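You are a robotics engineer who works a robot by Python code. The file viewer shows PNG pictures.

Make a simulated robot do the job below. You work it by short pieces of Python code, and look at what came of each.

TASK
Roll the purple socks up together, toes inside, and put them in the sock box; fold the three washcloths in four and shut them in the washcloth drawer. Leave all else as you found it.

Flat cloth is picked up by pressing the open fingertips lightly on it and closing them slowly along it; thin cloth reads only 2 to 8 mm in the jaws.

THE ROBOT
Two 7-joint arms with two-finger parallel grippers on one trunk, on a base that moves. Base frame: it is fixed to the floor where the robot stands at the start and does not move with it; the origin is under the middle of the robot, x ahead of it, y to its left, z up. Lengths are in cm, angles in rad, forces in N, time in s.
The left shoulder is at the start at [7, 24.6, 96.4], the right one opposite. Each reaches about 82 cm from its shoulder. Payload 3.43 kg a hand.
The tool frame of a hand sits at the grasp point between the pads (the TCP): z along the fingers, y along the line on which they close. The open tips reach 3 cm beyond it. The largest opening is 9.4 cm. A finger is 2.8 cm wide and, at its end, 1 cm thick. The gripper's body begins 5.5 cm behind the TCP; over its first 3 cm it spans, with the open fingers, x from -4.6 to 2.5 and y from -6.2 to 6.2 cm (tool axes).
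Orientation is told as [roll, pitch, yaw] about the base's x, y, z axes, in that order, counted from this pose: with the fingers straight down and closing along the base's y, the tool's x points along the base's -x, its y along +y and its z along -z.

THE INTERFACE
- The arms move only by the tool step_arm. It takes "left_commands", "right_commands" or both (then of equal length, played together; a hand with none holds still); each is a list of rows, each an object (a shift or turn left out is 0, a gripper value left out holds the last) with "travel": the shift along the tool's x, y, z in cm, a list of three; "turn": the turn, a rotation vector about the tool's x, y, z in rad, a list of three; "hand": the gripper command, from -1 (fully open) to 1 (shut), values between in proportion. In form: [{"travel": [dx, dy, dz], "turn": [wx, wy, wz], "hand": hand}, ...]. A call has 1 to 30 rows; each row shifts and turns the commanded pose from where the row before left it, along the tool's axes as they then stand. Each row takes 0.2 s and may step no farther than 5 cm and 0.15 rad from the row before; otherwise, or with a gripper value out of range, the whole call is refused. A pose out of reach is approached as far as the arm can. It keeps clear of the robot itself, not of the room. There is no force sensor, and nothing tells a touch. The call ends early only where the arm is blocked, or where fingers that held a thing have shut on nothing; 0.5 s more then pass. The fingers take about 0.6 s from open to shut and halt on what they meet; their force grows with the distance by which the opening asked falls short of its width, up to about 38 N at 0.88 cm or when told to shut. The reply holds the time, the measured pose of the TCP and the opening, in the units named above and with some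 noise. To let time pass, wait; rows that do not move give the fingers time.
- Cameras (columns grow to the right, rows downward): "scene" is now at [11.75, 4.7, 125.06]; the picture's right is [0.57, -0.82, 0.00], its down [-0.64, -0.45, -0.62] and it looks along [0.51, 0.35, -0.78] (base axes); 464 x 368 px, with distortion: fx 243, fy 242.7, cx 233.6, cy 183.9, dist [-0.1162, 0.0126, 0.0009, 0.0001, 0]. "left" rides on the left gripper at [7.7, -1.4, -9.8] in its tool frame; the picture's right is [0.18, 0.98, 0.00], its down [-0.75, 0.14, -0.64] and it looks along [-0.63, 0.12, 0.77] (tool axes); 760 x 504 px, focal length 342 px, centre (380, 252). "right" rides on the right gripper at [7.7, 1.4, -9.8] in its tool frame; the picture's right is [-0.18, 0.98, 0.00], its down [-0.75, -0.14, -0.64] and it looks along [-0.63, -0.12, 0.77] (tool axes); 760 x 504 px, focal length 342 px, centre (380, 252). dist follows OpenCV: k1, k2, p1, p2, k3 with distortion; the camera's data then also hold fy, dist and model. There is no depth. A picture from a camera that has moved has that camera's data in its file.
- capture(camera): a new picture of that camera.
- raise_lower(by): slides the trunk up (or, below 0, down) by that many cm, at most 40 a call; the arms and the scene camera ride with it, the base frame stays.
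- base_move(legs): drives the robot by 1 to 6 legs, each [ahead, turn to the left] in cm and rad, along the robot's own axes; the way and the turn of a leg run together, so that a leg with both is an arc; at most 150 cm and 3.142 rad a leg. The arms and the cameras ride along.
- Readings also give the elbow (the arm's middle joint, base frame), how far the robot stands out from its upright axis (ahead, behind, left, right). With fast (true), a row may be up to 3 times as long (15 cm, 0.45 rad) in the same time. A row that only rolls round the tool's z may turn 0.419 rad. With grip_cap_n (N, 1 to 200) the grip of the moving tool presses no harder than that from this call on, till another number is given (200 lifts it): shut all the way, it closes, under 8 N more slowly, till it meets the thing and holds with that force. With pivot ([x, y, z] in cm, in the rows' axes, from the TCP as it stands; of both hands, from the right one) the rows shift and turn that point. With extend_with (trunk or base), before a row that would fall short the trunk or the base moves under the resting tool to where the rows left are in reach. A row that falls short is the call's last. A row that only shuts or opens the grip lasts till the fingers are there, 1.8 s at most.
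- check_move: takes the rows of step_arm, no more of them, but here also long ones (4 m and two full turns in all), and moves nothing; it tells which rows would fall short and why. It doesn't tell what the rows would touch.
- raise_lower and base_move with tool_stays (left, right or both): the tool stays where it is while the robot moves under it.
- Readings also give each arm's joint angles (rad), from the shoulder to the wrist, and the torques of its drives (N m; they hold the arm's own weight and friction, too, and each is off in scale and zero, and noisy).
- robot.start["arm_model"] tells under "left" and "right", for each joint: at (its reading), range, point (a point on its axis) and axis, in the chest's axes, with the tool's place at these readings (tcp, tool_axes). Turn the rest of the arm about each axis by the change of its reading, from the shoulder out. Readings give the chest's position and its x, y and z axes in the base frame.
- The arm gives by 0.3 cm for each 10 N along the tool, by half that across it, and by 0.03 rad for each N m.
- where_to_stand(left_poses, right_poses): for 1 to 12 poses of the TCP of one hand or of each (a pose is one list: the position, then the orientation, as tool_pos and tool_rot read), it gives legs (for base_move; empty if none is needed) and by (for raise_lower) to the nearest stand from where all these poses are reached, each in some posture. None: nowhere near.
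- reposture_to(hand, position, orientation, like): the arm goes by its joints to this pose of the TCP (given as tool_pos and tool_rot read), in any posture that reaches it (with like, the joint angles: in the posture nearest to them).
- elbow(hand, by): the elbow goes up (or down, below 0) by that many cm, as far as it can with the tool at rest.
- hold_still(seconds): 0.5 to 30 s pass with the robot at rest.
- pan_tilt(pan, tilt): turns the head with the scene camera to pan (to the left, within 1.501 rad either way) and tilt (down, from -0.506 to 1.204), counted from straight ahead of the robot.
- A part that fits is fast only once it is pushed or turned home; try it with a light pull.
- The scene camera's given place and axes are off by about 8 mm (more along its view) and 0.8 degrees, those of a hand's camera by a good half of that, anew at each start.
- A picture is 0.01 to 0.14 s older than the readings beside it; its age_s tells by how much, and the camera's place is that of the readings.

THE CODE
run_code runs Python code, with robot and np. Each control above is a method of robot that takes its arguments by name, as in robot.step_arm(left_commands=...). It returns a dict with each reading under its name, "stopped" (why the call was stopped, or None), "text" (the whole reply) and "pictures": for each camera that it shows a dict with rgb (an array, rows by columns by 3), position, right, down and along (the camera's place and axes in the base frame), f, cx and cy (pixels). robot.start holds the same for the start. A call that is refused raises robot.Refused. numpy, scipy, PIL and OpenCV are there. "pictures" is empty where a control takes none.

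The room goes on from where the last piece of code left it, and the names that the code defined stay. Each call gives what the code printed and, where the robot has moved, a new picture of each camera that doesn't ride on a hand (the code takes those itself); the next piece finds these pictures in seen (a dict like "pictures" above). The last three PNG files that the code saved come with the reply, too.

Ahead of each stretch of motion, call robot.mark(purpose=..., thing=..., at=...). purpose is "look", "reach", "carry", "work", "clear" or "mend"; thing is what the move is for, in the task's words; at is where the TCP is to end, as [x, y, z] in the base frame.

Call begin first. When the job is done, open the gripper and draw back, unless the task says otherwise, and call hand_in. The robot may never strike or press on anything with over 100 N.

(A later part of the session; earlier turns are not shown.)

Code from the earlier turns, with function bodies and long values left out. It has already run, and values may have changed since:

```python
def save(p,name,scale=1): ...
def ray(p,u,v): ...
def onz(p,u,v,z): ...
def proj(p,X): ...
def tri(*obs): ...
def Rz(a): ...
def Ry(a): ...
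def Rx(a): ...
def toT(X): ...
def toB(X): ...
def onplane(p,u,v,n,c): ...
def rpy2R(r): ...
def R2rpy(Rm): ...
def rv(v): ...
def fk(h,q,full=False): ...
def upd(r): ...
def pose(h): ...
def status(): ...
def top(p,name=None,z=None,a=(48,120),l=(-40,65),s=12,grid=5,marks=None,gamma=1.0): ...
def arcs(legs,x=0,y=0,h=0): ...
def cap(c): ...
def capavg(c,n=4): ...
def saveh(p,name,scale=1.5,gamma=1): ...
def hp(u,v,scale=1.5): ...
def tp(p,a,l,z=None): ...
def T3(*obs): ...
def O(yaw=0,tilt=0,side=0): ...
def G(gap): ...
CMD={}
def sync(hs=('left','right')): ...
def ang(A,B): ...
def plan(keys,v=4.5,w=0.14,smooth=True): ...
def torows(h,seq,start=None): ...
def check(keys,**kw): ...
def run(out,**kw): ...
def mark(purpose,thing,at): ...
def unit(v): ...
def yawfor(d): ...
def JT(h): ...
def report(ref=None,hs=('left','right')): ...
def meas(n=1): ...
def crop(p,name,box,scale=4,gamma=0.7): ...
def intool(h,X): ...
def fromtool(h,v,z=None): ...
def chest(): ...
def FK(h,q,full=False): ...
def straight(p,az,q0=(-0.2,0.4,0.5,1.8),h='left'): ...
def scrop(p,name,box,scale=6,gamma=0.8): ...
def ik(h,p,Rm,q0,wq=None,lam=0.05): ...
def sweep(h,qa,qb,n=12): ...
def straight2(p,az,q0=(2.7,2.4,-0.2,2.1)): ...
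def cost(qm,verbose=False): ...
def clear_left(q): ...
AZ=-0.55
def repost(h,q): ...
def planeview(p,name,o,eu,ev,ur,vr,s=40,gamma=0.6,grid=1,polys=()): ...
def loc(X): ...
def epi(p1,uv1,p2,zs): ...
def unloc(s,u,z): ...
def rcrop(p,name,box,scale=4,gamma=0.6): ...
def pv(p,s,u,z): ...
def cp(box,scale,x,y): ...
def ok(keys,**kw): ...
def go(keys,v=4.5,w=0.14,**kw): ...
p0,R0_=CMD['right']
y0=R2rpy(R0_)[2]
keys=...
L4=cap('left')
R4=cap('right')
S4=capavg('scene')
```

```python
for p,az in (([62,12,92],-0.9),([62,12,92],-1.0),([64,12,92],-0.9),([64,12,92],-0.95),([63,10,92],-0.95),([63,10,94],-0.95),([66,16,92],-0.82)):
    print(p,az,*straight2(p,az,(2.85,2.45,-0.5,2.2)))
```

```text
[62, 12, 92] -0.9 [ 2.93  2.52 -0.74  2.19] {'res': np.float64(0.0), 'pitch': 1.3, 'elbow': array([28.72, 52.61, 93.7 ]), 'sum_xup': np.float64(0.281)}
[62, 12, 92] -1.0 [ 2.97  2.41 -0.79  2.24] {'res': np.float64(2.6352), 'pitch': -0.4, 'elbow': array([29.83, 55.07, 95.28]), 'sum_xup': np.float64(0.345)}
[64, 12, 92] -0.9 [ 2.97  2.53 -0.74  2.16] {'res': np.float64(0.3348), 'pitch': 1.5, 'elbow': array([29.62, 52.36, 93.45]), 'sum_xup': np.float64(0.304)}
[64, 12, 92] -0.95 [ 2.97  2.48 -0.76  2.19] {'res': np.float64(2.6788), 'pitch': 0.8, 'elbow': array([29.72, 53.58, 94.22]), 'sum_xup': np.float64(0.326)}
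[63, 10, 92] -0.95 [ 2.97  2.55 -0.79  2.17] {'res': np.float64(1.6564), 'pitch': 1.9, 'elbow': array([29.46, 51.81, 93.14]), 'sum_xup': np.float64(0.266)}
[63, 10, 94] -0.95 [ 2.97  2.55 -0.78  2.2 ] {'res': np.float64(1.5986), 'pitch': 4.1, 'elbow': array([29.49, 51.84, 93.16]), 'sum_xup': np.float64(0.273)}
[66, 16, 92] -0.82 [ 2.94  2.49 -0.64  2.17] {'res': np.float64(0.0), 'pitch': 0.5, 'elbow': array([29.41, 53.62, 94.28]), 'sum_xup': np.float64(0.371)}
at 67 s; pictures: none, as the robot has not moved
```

```python
qc,d=straight2([62,12.3,92],-0.89,(2.85,2.45,-0.5,2.2)); print(qc,d)
pW,RW=FK('left',np.r_[qc,2.8,0,2.7])
keys=[{'left':(unloc(-6,8,92.3),),'v':2.5},{'left':(pW,RW),'v':2.5}]
mark('work','both purple socks',pW)
go(keys)
L4=cap('left'); R4=cap('right'); S4=capavg('scene')
rcrop(L4,'a.png',(100,0,620,360),2,0.5); saveh(R4,'b.png',gamma=0.7); scrop(S4,'c.png',(120,120,320,280))
```

```text
[ 2.91  2.52 -0.73  2.2 ] {'res': np.float64(0.0), 'pitch': 1.2, 'elbow': array([28.33, 52.58, 93.74]), 'sum_xup': np.float64(0.274)}
CHECK: left hand would fall short: row 3, 4 (row 3: joint 2, 5 at its end (1 is at the shoulder); short by 2.0 cm and 0.017 rad; another posture of the arm reaches the last pose; with extend_with the robot looks for a place from which the rows are in reach)
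Traceback (most recent call last):
  File "code48", line 6, in <module>
    go(keys)
    ~~^^^^^^
  File "code45", line 14, in go
    if not ok(out): raise RuntimeError('not in reach; nothing moved')
                    ^^^^^^^^^^^^^^^^^^^^^^^^^^^^^^^^^^^^^^^^^^^^^^^^^
RuntimeError: not in reach; nothing moved
at 67 s; pictures: scene
```

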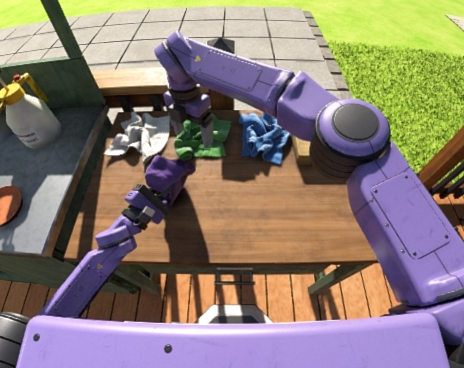

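```python
keys=[{'left':(pW,RW),'v':2.5}]
go(keys)
L4=cap('left'); R4=cap('right'); S4=capavg('scene')
rcrop(L4,'a.png',(100,0,620,360),2,0.5); saveh(R4,'b.png',gamma=0.7); scrop(S4,'c.png',(120,120,320,280))
```

```text
left at [62.02 12.36 92.03] err [0.02 0.07 0.03] rot err 0.003 gap 0.71 q [2.911, 2.52, -0.726, 2.199, 2.684, 0.0, 2.813]
at 70 s; pictures: scene, a.png, b.png, c.png
```

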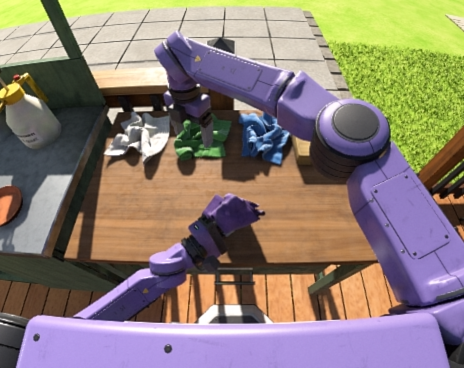

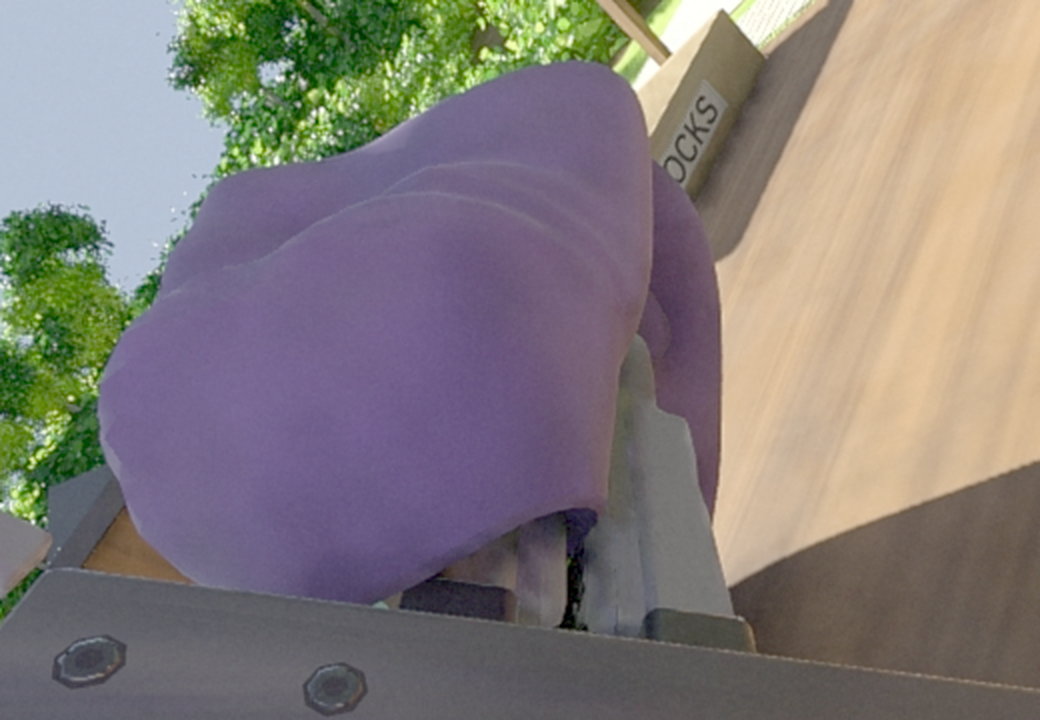

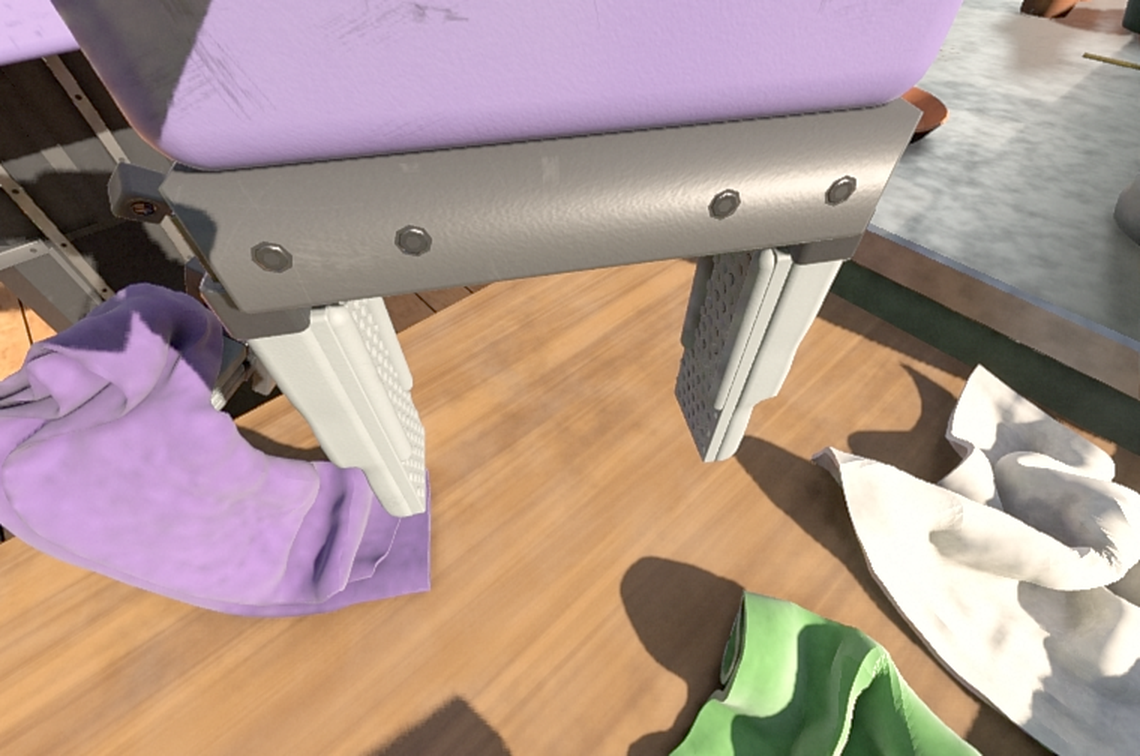

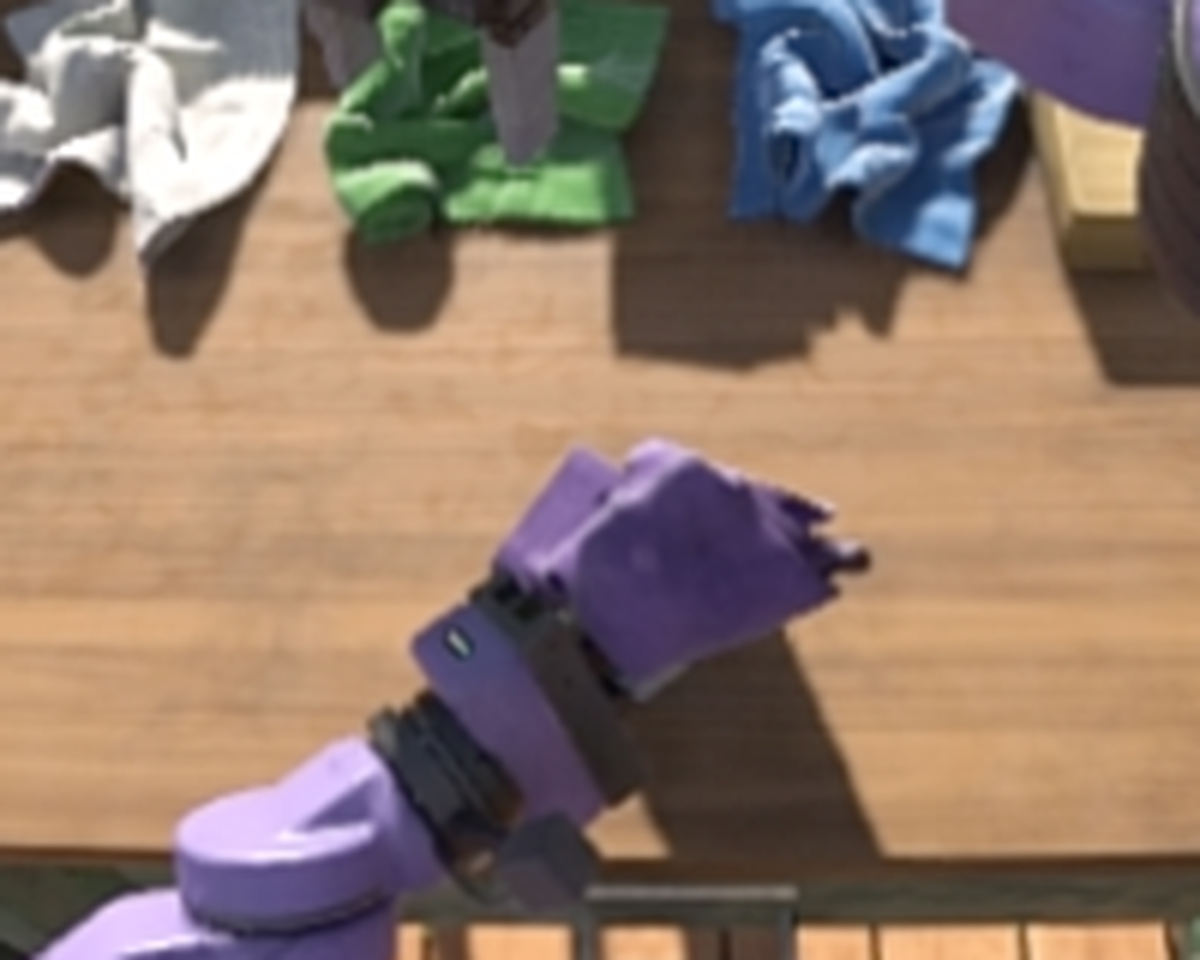

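```python
print([toT(onz(R4,*hp(u,v),z)) for u,v,z in [(430,590,82.2),(428,470,82.4),(398,518,82.6),(375,572,82.6),(320,595,83),(240,612,83)]])
crop(R4,'a.png',(0,260,450,640),4,1.2)
pL,RL=pose('left')
for nm,v in [('tip1',[0,-0.9,3]),('tip2',[0,0.9,3]),('tcp',[0,0,0])]:
    uv=proj(R4,toB(pL+RL@np.array(v)))[0]; print(nm,(759.5-uv[0])*4,(503.5-uv[1]-173)*4, (proj(S4,toB(pL+RL@np.array(v)))[0]-[120,120])*6)
scrop(S4,'b.png',(190,180,280,250),12,0.6)
```

```text
[array([74.6 , 17.93, 82.2 ]), array([67.87, 22.  , 82.4 ]), array([69.68, 18.76, 82.6 ]), array([71.76, 16.08, 82.6 ]), array([71.08, 13.19, 83.  ]), array([69.03,  9.54, 83.  ])]
tip1 299.6214346333527 511.75396279371125 [745.24 539.14]
tip2 314.1290926374513 553.3621368216877 [758.08 570.56]
tcp 424.9116520288826 398.0965149239987 [694.89 597.53]
at 70 s; pictures: a.png, b.png
```

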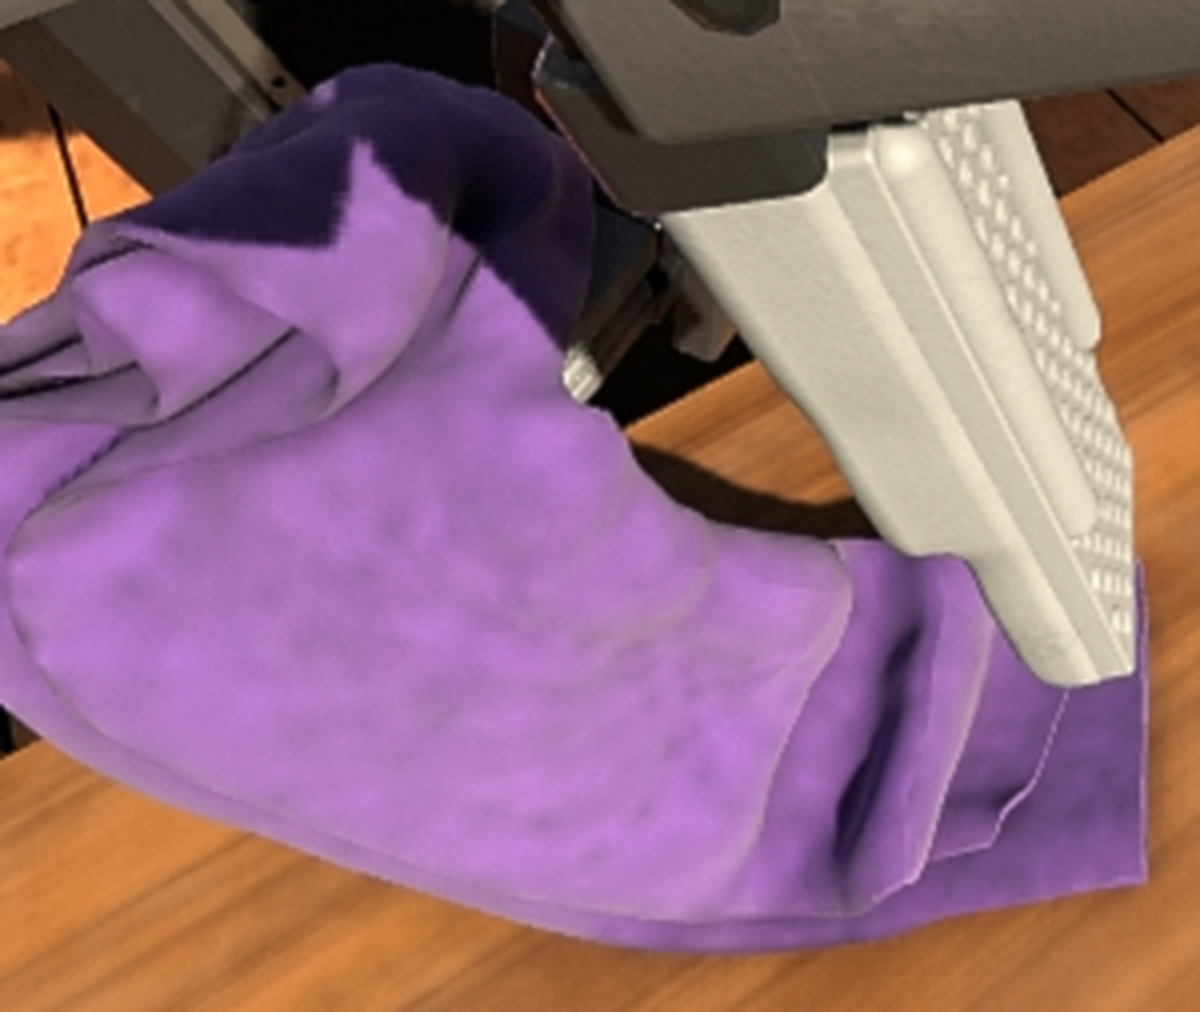

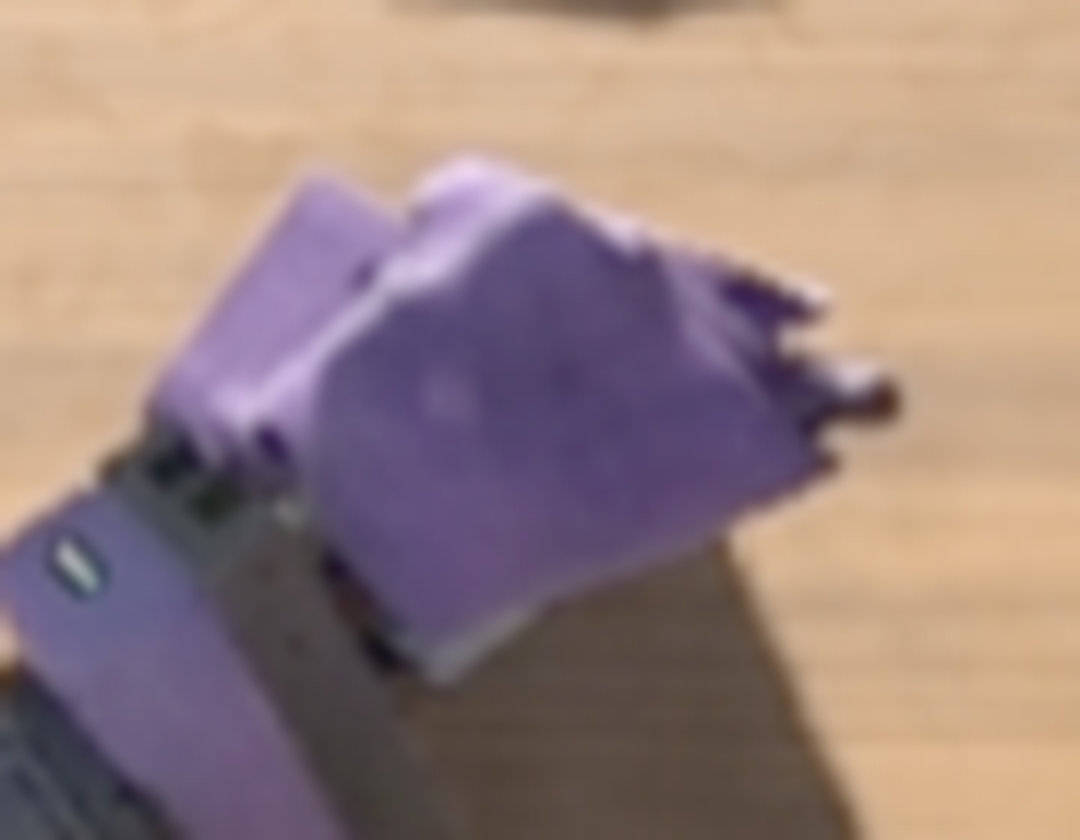

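```python
upd(robot.capture(camera='scene')); status()
dl=unit([0.55,0.835,0]); yawC=float(np.arctan2(-dl[1],-dl[0]))
pCu=np.array([71.25,19.95,0])-3.7*dl
OC=O(yawC,0.45)
mark('reach','cuffs of both purple socks',pCu+[0,0,85.5])
keys=[{'right':(pCu+4*dl+[0,0,95],O(yawC-0.2,0.38),5.5)},{'right':(pCu+0.3*dl+[0,0,88.5],OC,5.5),'v':3}]
go(keys)
R4=cap('right'); saveh(R4,'a.png',gamma=1.1)
top(R4,'b.png',z=82.5,a=(58,82),l=(4,30),s=35,grid=2);
```

```text
left [62.02 12.36 92.03] [-1.59  0.51  0.67] gap 0.71 q [2.911, 2.52, -0.726, 2.199, 2.684, 0.0, 2.813] elb [28.27 52.64 93.8 ]
right [ 81.31  22.72 102.98] [-0.  -0.   2.6] gap 8.03 q [1.724, -0.211, 1.405, 0.749, 1.222, 1.874, 0.895] elb [ 59.43  -2.87 122.  ]
t 68.8 base [24.87 12.8 ] 0.004 chest [ 24.98  12.71 118.3 ] out [65.0, 27.0, 48.0, 31.0] stopped None
right at [69.38 17.2  88.51] err [-0.    0.09  0.01] rot err 0.009 gap 5.43 q [1.599, -0.176, 1.11, 1.084, 1.276, 1.972, -0.454]
at 73 s; pictures: scene, a.png, b.png
```

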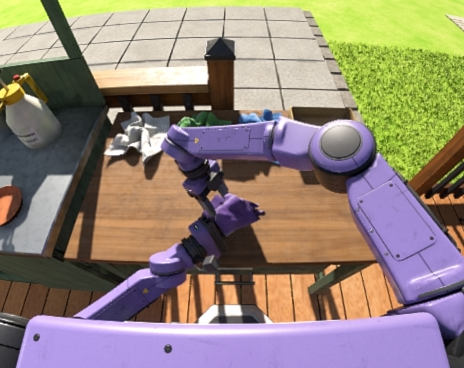

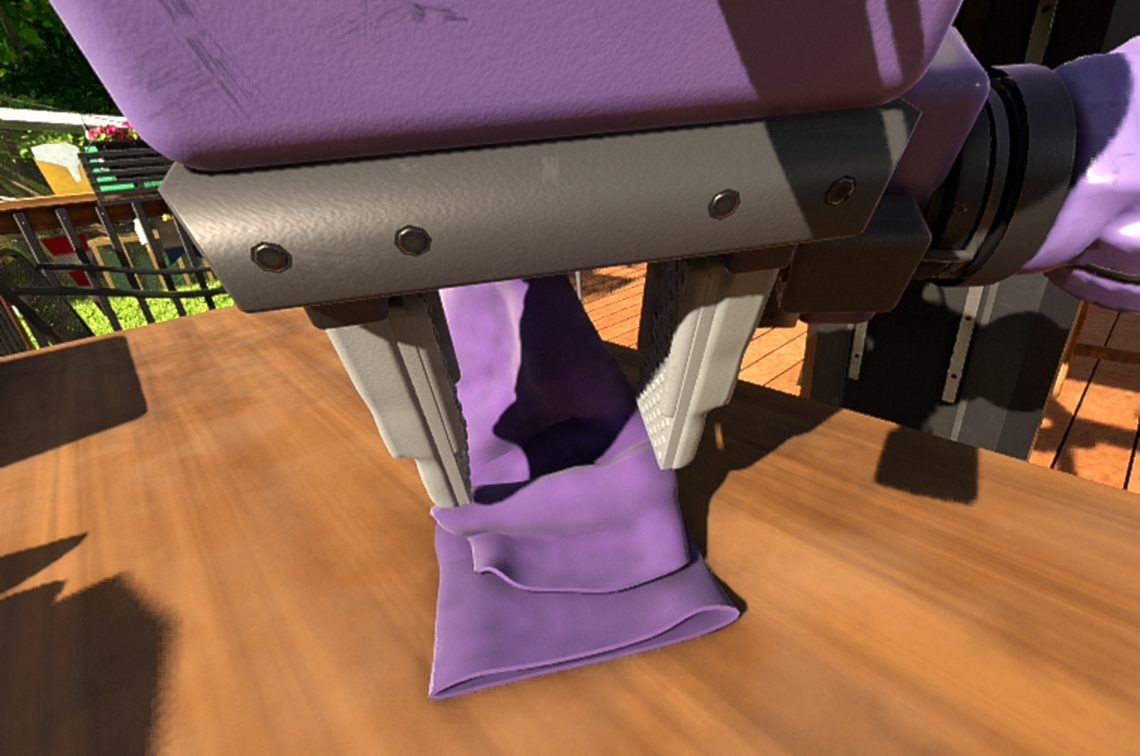

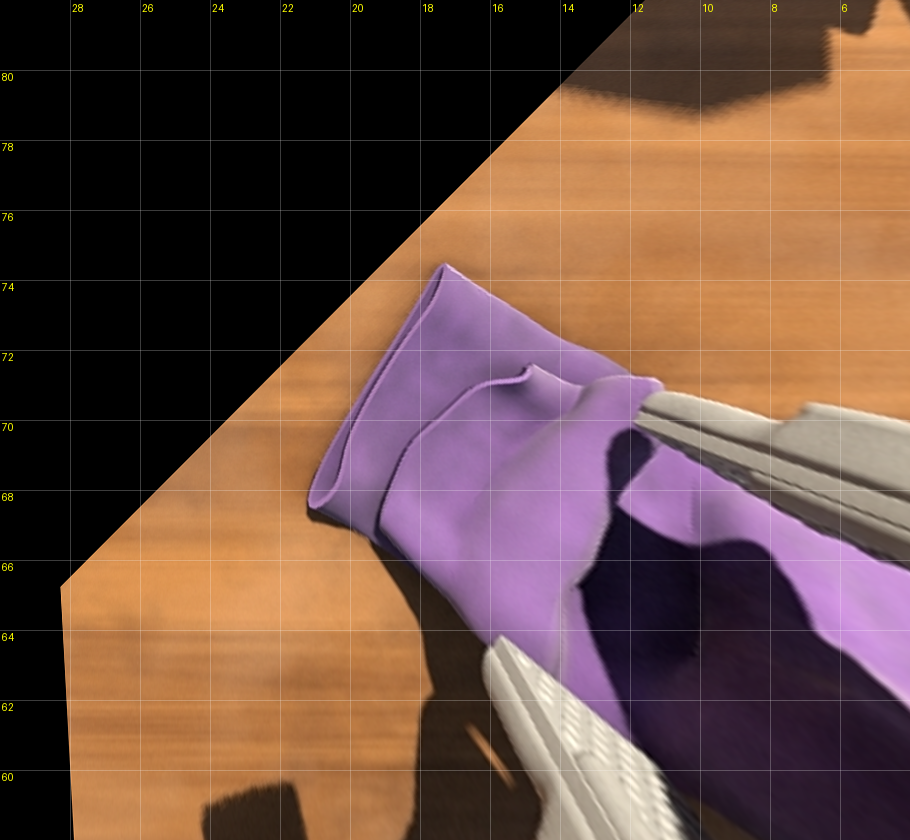

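```python
upd(robot.capture(camera='scene')); status()
pCu=np.array([68.9,16.6,0])
go([{'right':(pCu+[0,0,86.3],),'n':2},{'right':(pCu+[0,0,85.35],),'n':2}])
e=pose('right')[0][2]-CMD['right'][0][2]; print('press',e)
if 0.1<e<0.7:
    go([{'right':(None,None,0),'n':7},{'right':(),'n':1}])
R4=cap('right'); saveh(R4,'a.png',gamma=1.0)
```

```text
left [62.02 12.37 92.05] [-1.59  0.51  0.67] gap 0.71 q [2.913, 2.517, -0.728, 2.199, 2.686, 0.0, 2.815] elb [28.4 52.7 93.8]
right [69.38 17.2  88.51] [-0.01 -0.45 -2.14] gap 5.43 q [1.599, -0.176, 1.11, 1.084, 1.276, 1.972, -0.454] elb [ 60.07  -4.05 117.8 ]
t 73.2 base [24.87 12.8 ] 0.004 chest [ 24.97  12.71 118.3 ] out [55.0, 27.0, 48.0, 31.0] stopped None
right at [68.91 16.68 85.7 ] err [0.01 0.08 0.35] rot err 0.007 gap 5.41 q [1.539, -0.173, 1.093, 1.073, 1.258, 1.923, -0.424]
press 0.3500000000000085
right at [68.87 16.77 85.7 ] err [-0.03  0.17  0.35] rot err 0.008 gap 0.92 q [1.539, -0.173, 1.096, 1.075, 1.26, 1.922, -0.421]
at 77 s; pictures: scene, a.png
```

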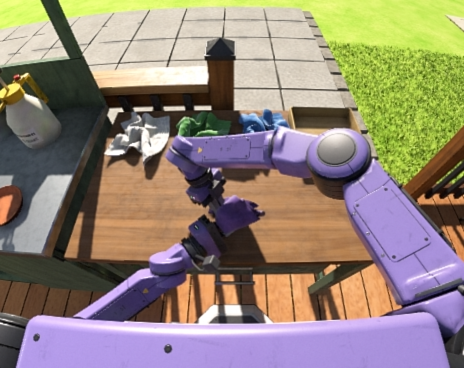

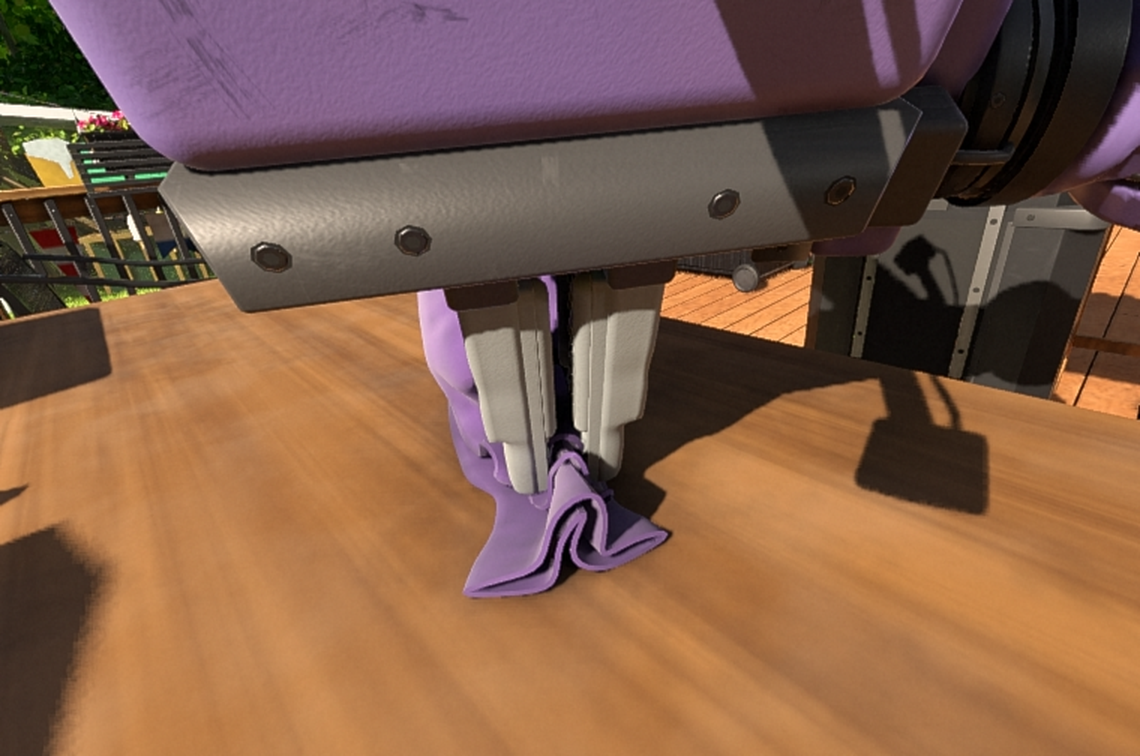

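```python
AZ=-0.89; ax=np.array([np.cos(AZ),np.sin(AZ),0]); eu=np.array([ax[1],-ax[0],0]); o=pW*[1,1,0]
print(loc(CMD['right'][0]))
yawC=float(np.arctan2(eu[1],eu[0]))
keys=[{'right':(unloc(0.7,-12,88),O(yawC+0.2,0.33)),'v':2.5},{'right':(unloc(0.5,-21.5,91),O(yawC,0.0)),'v':2.5}]
mark('work','both purple socks',unloc(0.5,-21.5,91))
go(keys)
L4=cap('left'); R4=cap('right'); S4=capavg('scene')
rcrop(L4,'a.png',(100,0,620,360),2,0.5); saveh(R4,'b.png',gamma=0.9); scrop(S4,'c.png',(150,130,290,260),8)
```

```text
[ 1.   -8.07 85.35]
right at [78.99 25.59 91.03] err [-0.03  0.15  0.03] rot err 0.008 gap 0.87 q [1.52, -0.298, 1.309, 0.709, 1.236, 1.642, -0.18]
at 79 s; pictures: scene, a.png, b.png, c.png
```

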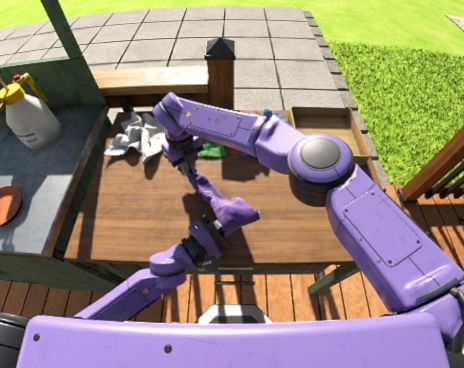

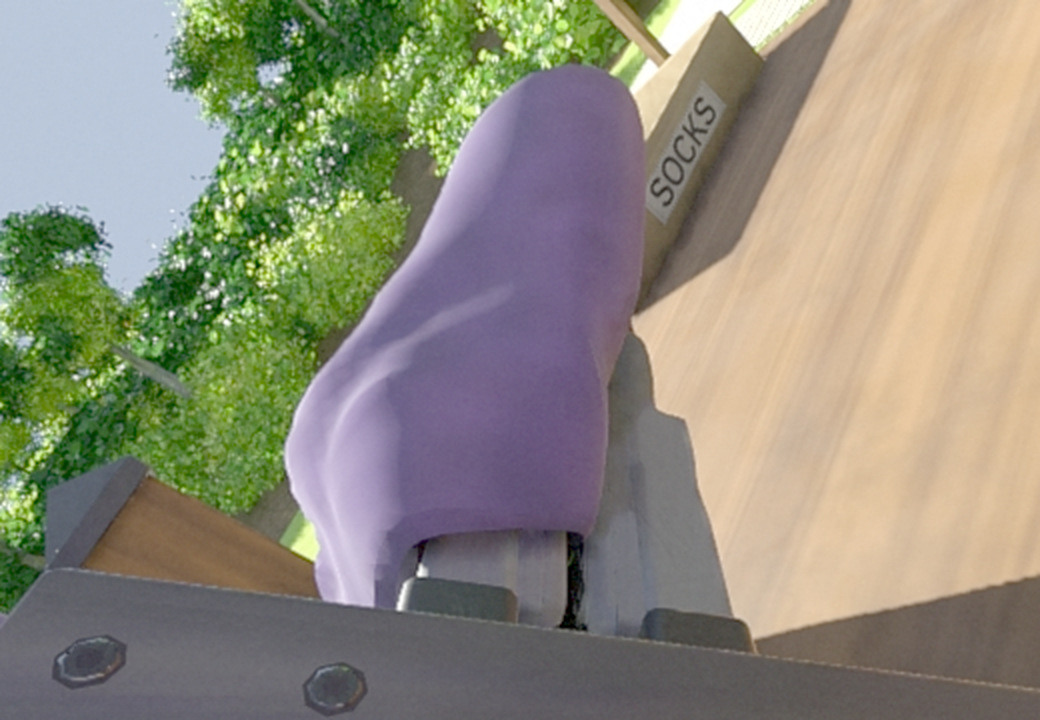

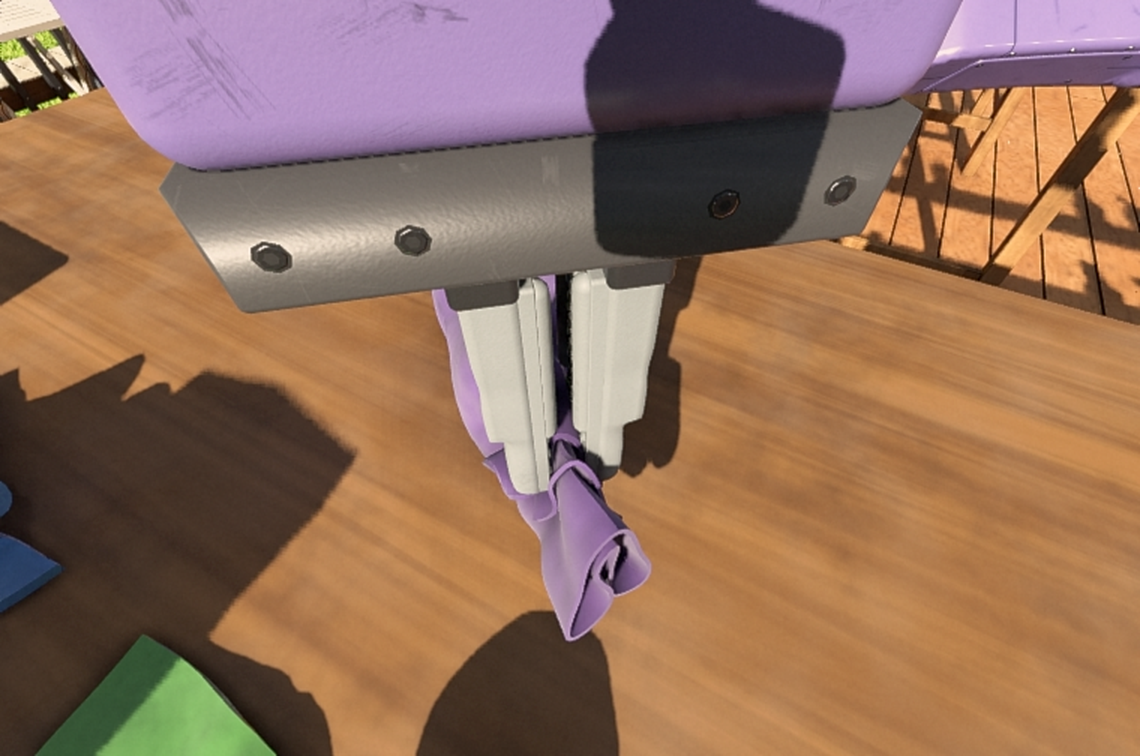

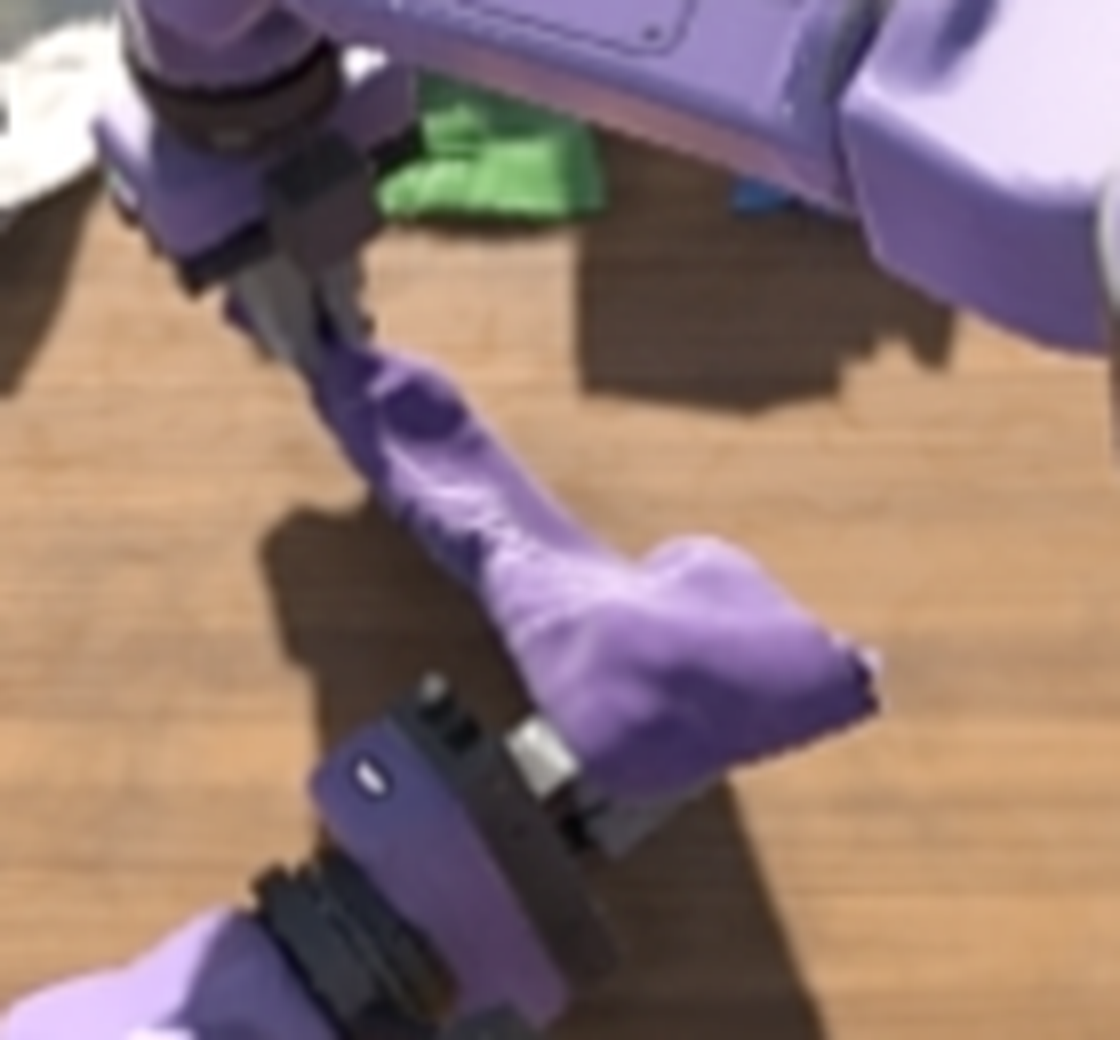

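```python
qc,d=straight2([62,12.3,94.2],-0.89,(2.85,2.45,-0.5,2.2)); print(qc,d)
pW2,RW2=FK('left',np.r_[qc,2.5,0,2.5])   # 0.5 rad on from now
SUM=5.0
def wind(dth,rtarget=None,rate=0.25):
    global SUM
    n=int(np.ceil(dth/rate)); p,Rm=CMD['left']
    out={'left':[(p,Rm@Rz(dth*(i+1)/n),0) for i in range(n)]}
    if rtarget is not None: out['right']=plan([{'right':rtarget,'n':n}])['right']; assert len(out['right'])==n
    if not ok(out): raise RuntimeError('no')
    run(out); SUM-=dth
go([{'left':(pW2,RW2,0),'right':(unloc(0.5,-20.2,92.5),),'n':4}])
wind(2.5,(unloc(0.5,-15,93),O(yawC,0.3)))
L4=cap('left'); R4=cap('right'); S4=capavg('scene')
rcrop(L4,'a.png',(100,0,620,360),2,0.7); saveh(R4,'b.png',gamma=0.9); scrop(S4,'c.png',(150,130,290,260),8)
```

```text
[ 2.91  2.52 -0.71  2.24] {'res': np.float64(0.0), 'pitch': 3.6, 'elbow': array([28.3 , 52.59, 93.75]), 'sum_xup': np.float64(0.281)}
left at [62.04 12.39 94.19] err [ 0.04  0.09 -0.01] rot err 0.003 gap 0.71 q [2.908, 2.52, -0.71, 2.238, 2.435, 0.005, 2.562]
right at [77.97 24.73 92.52] err [-0.04  0.1   0.02] rot err 0.008 gap 0.87 q [1.566, -0.213, 1.323, 0.873, 1.232, 1.649, -0.11]
left at [61.96 12.38 94.19] err [-0.04  0.08 -0.01] rot err 0.007 gap 0.71 q [2.908, 2.519, -0.716, 2.238, 1.208, -0.005, 1.302]
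right at [73.96 21.42 92.99] err [-0.01  0.07 -0.01] rot err 0.012 gap 0.87 q [1.606, -0.246, 1.222, 0.833, 1.306, 1.965, -0.3]
at 84 s; pictures: scene, a.png, b.png, c.png
```

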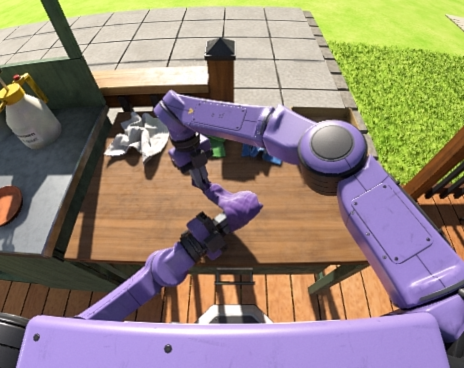

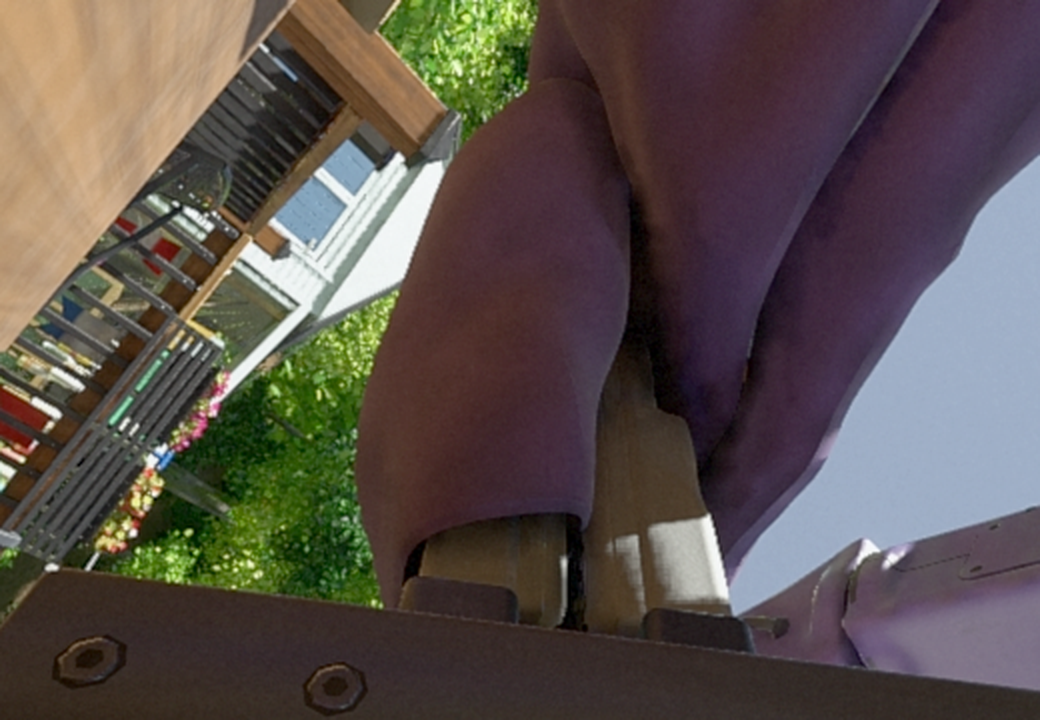

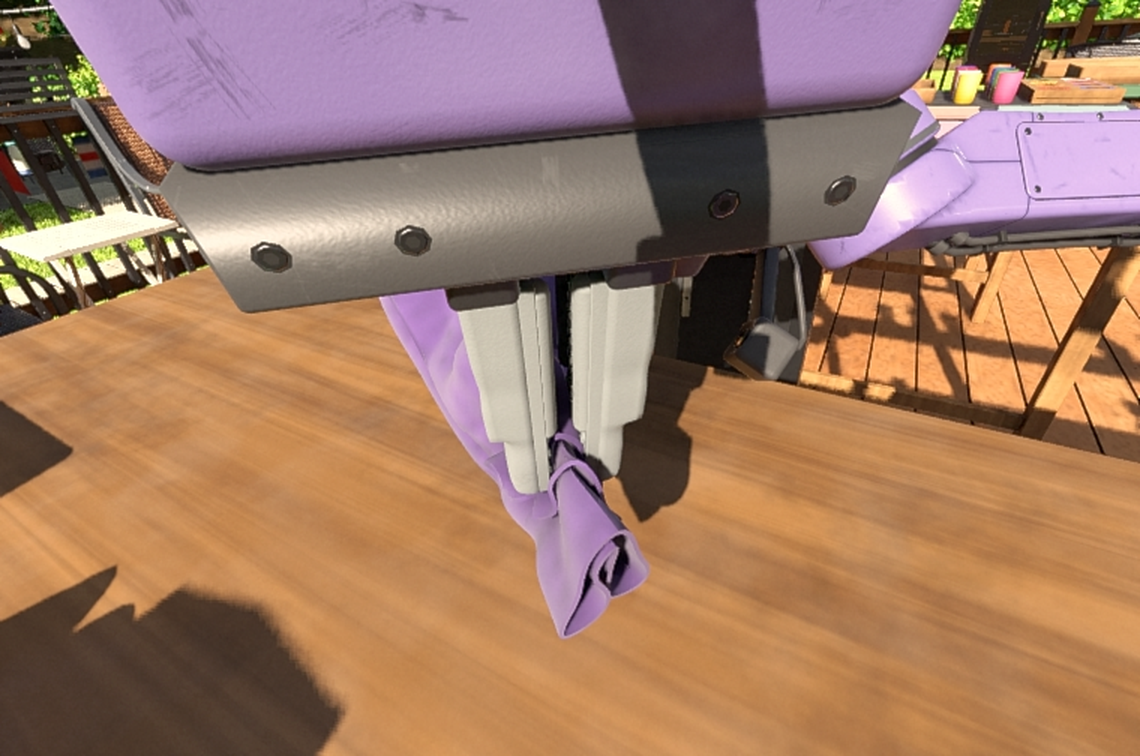

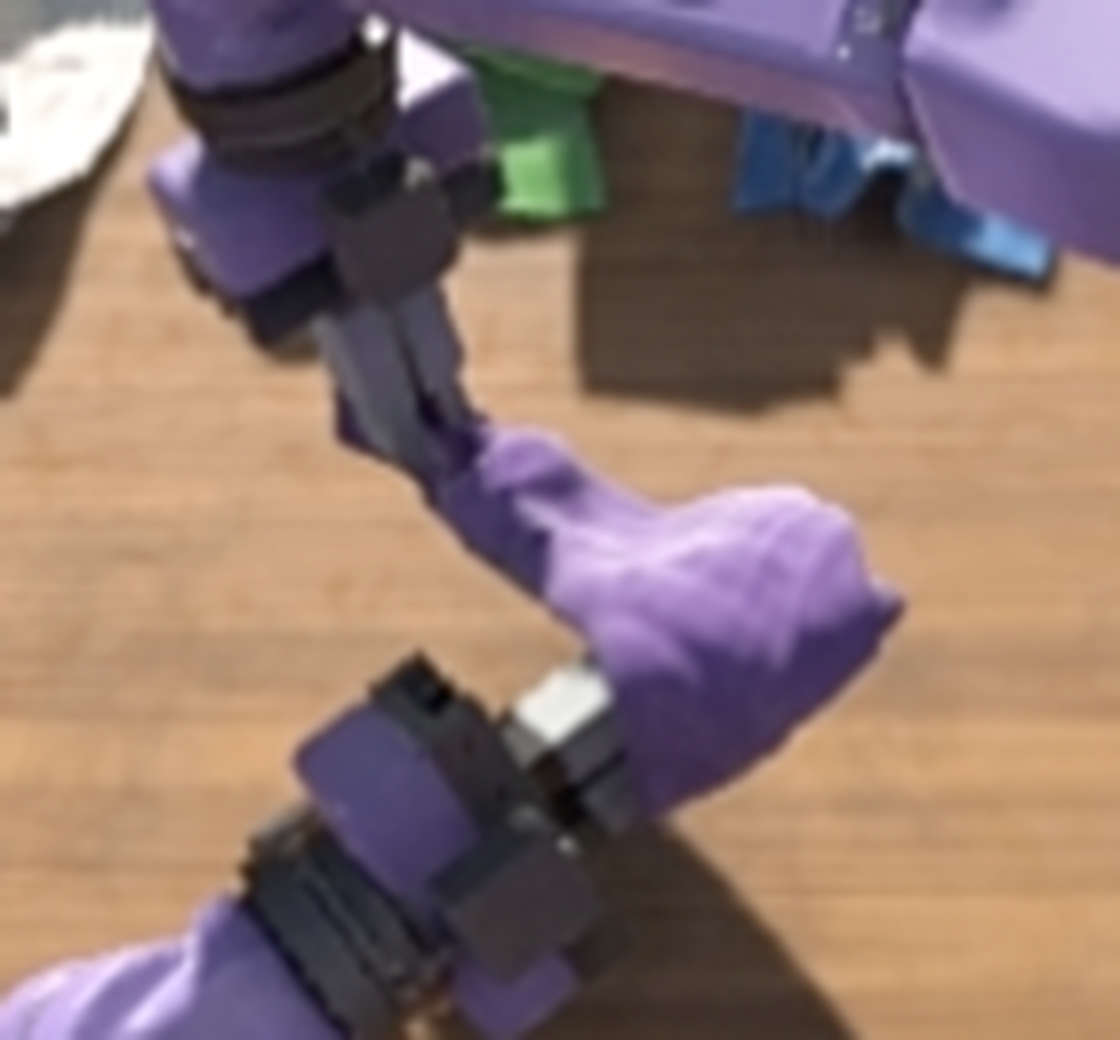

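```python
wind(2.75,(unloc(-0.5,-10.5,92.5),O(yawC,0.55)))
L4=cap('left'); R4=cap('right'); S4=capavg('scene')
rcrop(L4,'a.png',(100,0,620,360),2,0.7); saveh(R4,'b.png',gamma=0.9); scrop(S4,'c.png',(150,130,290,260),8)
```

```text
left at [62.03 12.5  94.04] err [ 0.03  0.2  -0.16] rot err 0.007 gap 0.71 q [2.899, 2.525, -0.705, 2.232, -0.162, -0.012, -0.086]
right at [69.76 19.33 92.57] err [-0.09  0.03  0.07] rot err 0.012 gap 0.87 q [1.609, -0.3, 1.1, 0.806, 1.342, 2.225, -0.452]
at 88 s; pictures: scene, a.png, b.png, c.png
```

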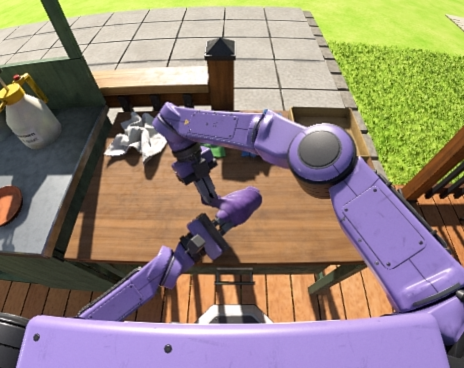

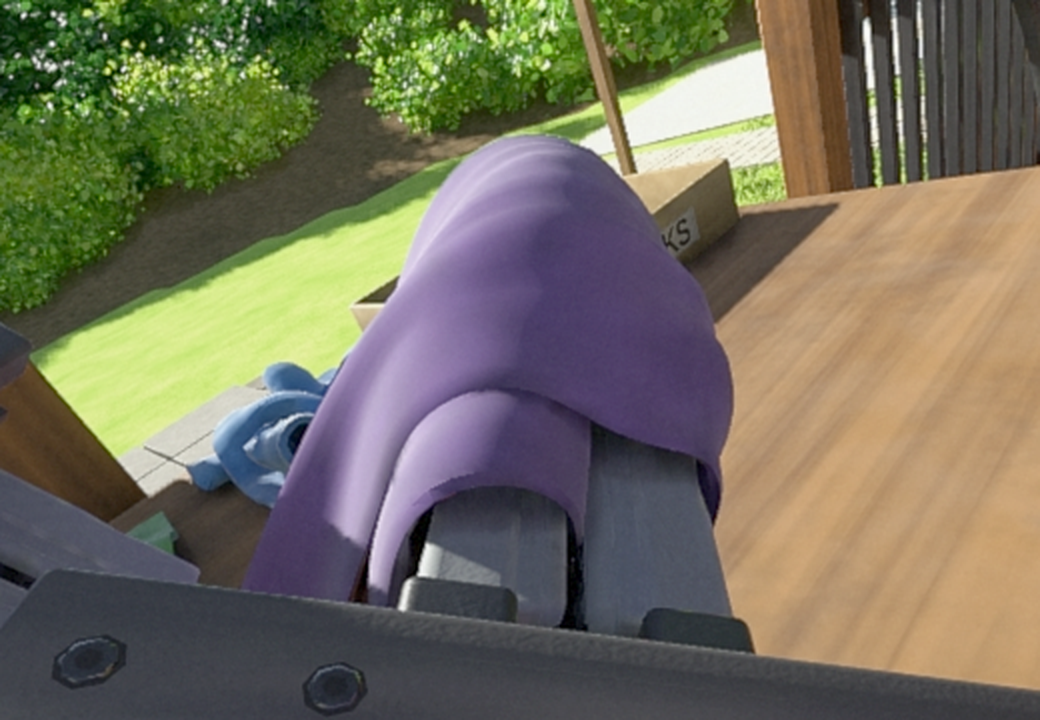

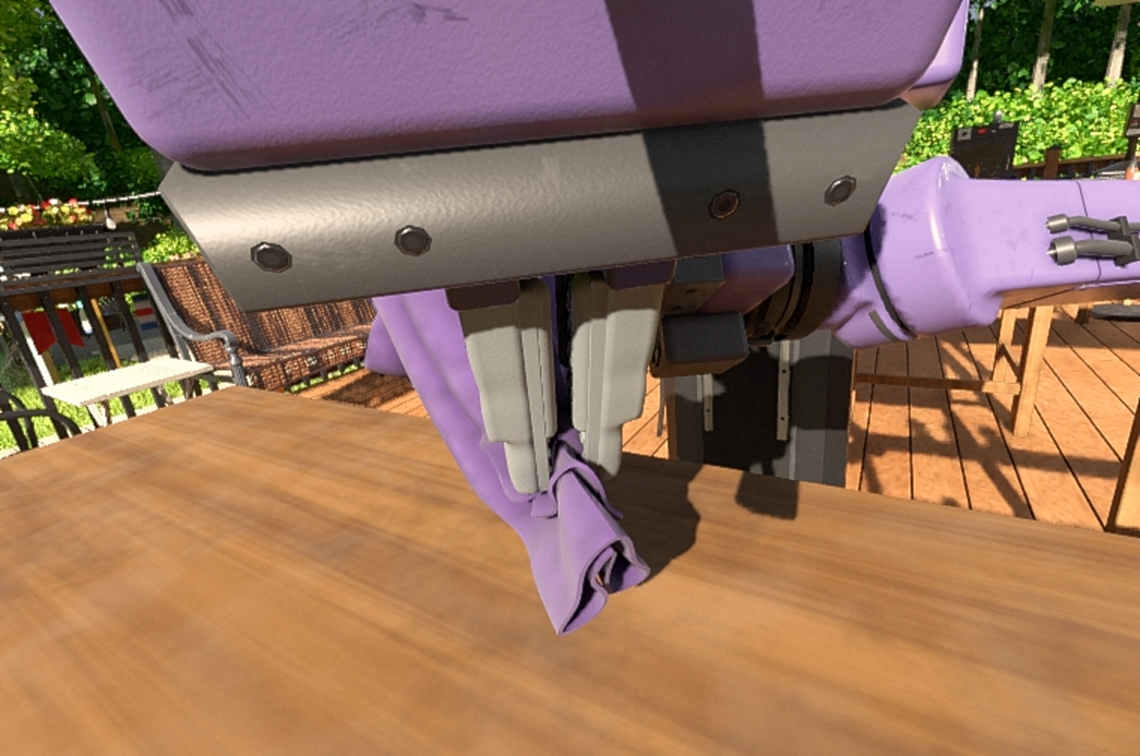

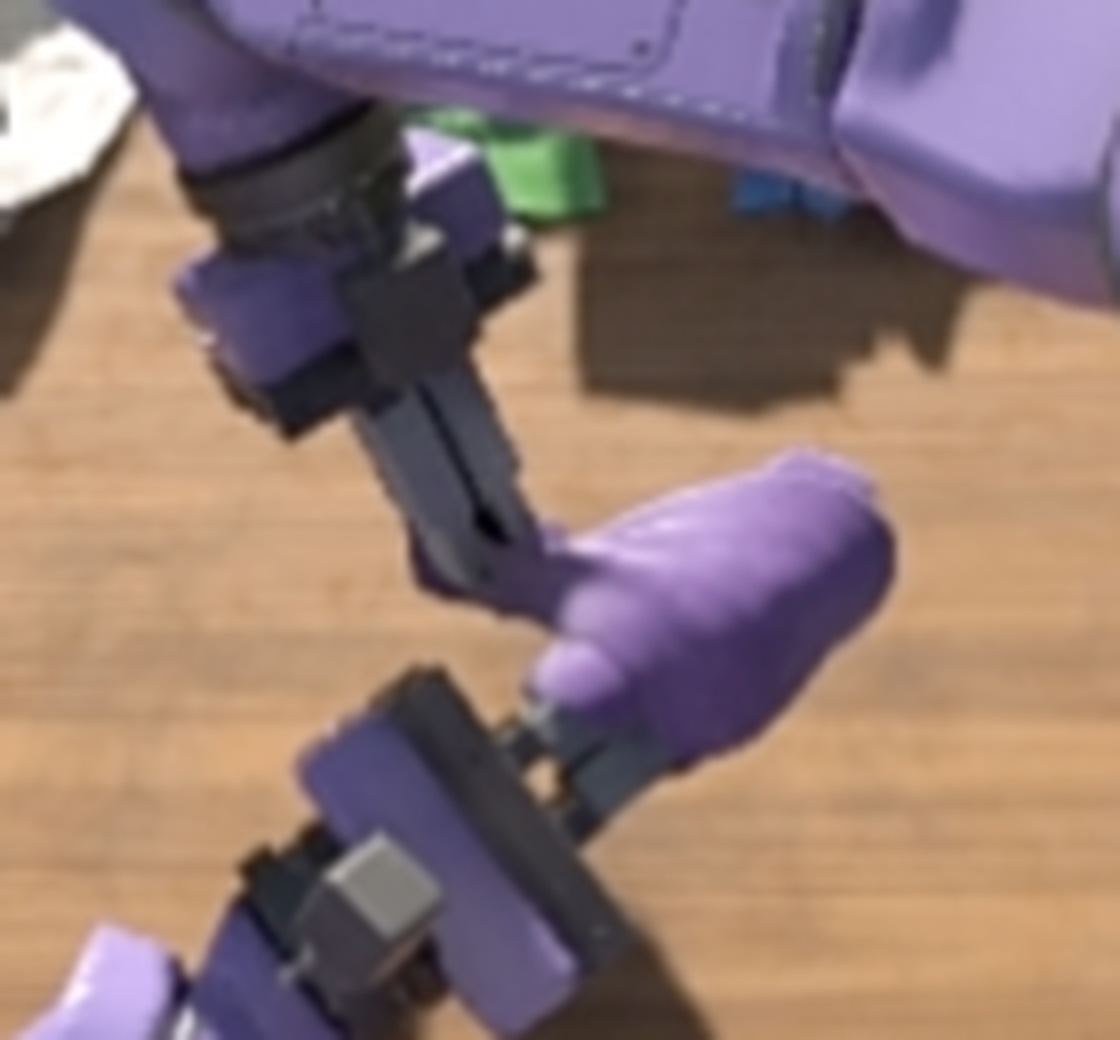

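```python
pR_=unloc(0.5,-8.3,91.3)
go([{'right':(pR_,None,0),'n':2},{'right':(None,None,4.5),'n':3},{'right':(),'n':1},{'right':(unloc(1.5,-11.5,97),O(yawC-0.15,0.42),5),'n':3}])
L4=cap('left'); R4=cap('right'); S4=capavg('scene')
rcrop(L4,'a.png',(100,0,620,360),2,0.7); saveh(R4,'b.png',gamma=0.9); scrop(S4,'c.png',(150,130,290,260),8)
```

```text
right at [71.93 18.39 96.98] err [ 0.05  0.02 -0.02] rot err 0.007 gap 5.04 q [1.689, -0.134, 1.237, 0.979, 1.354, 2.124, -0.208]
at 92 s; pictures: scene, a.png, b.png, c.png
```

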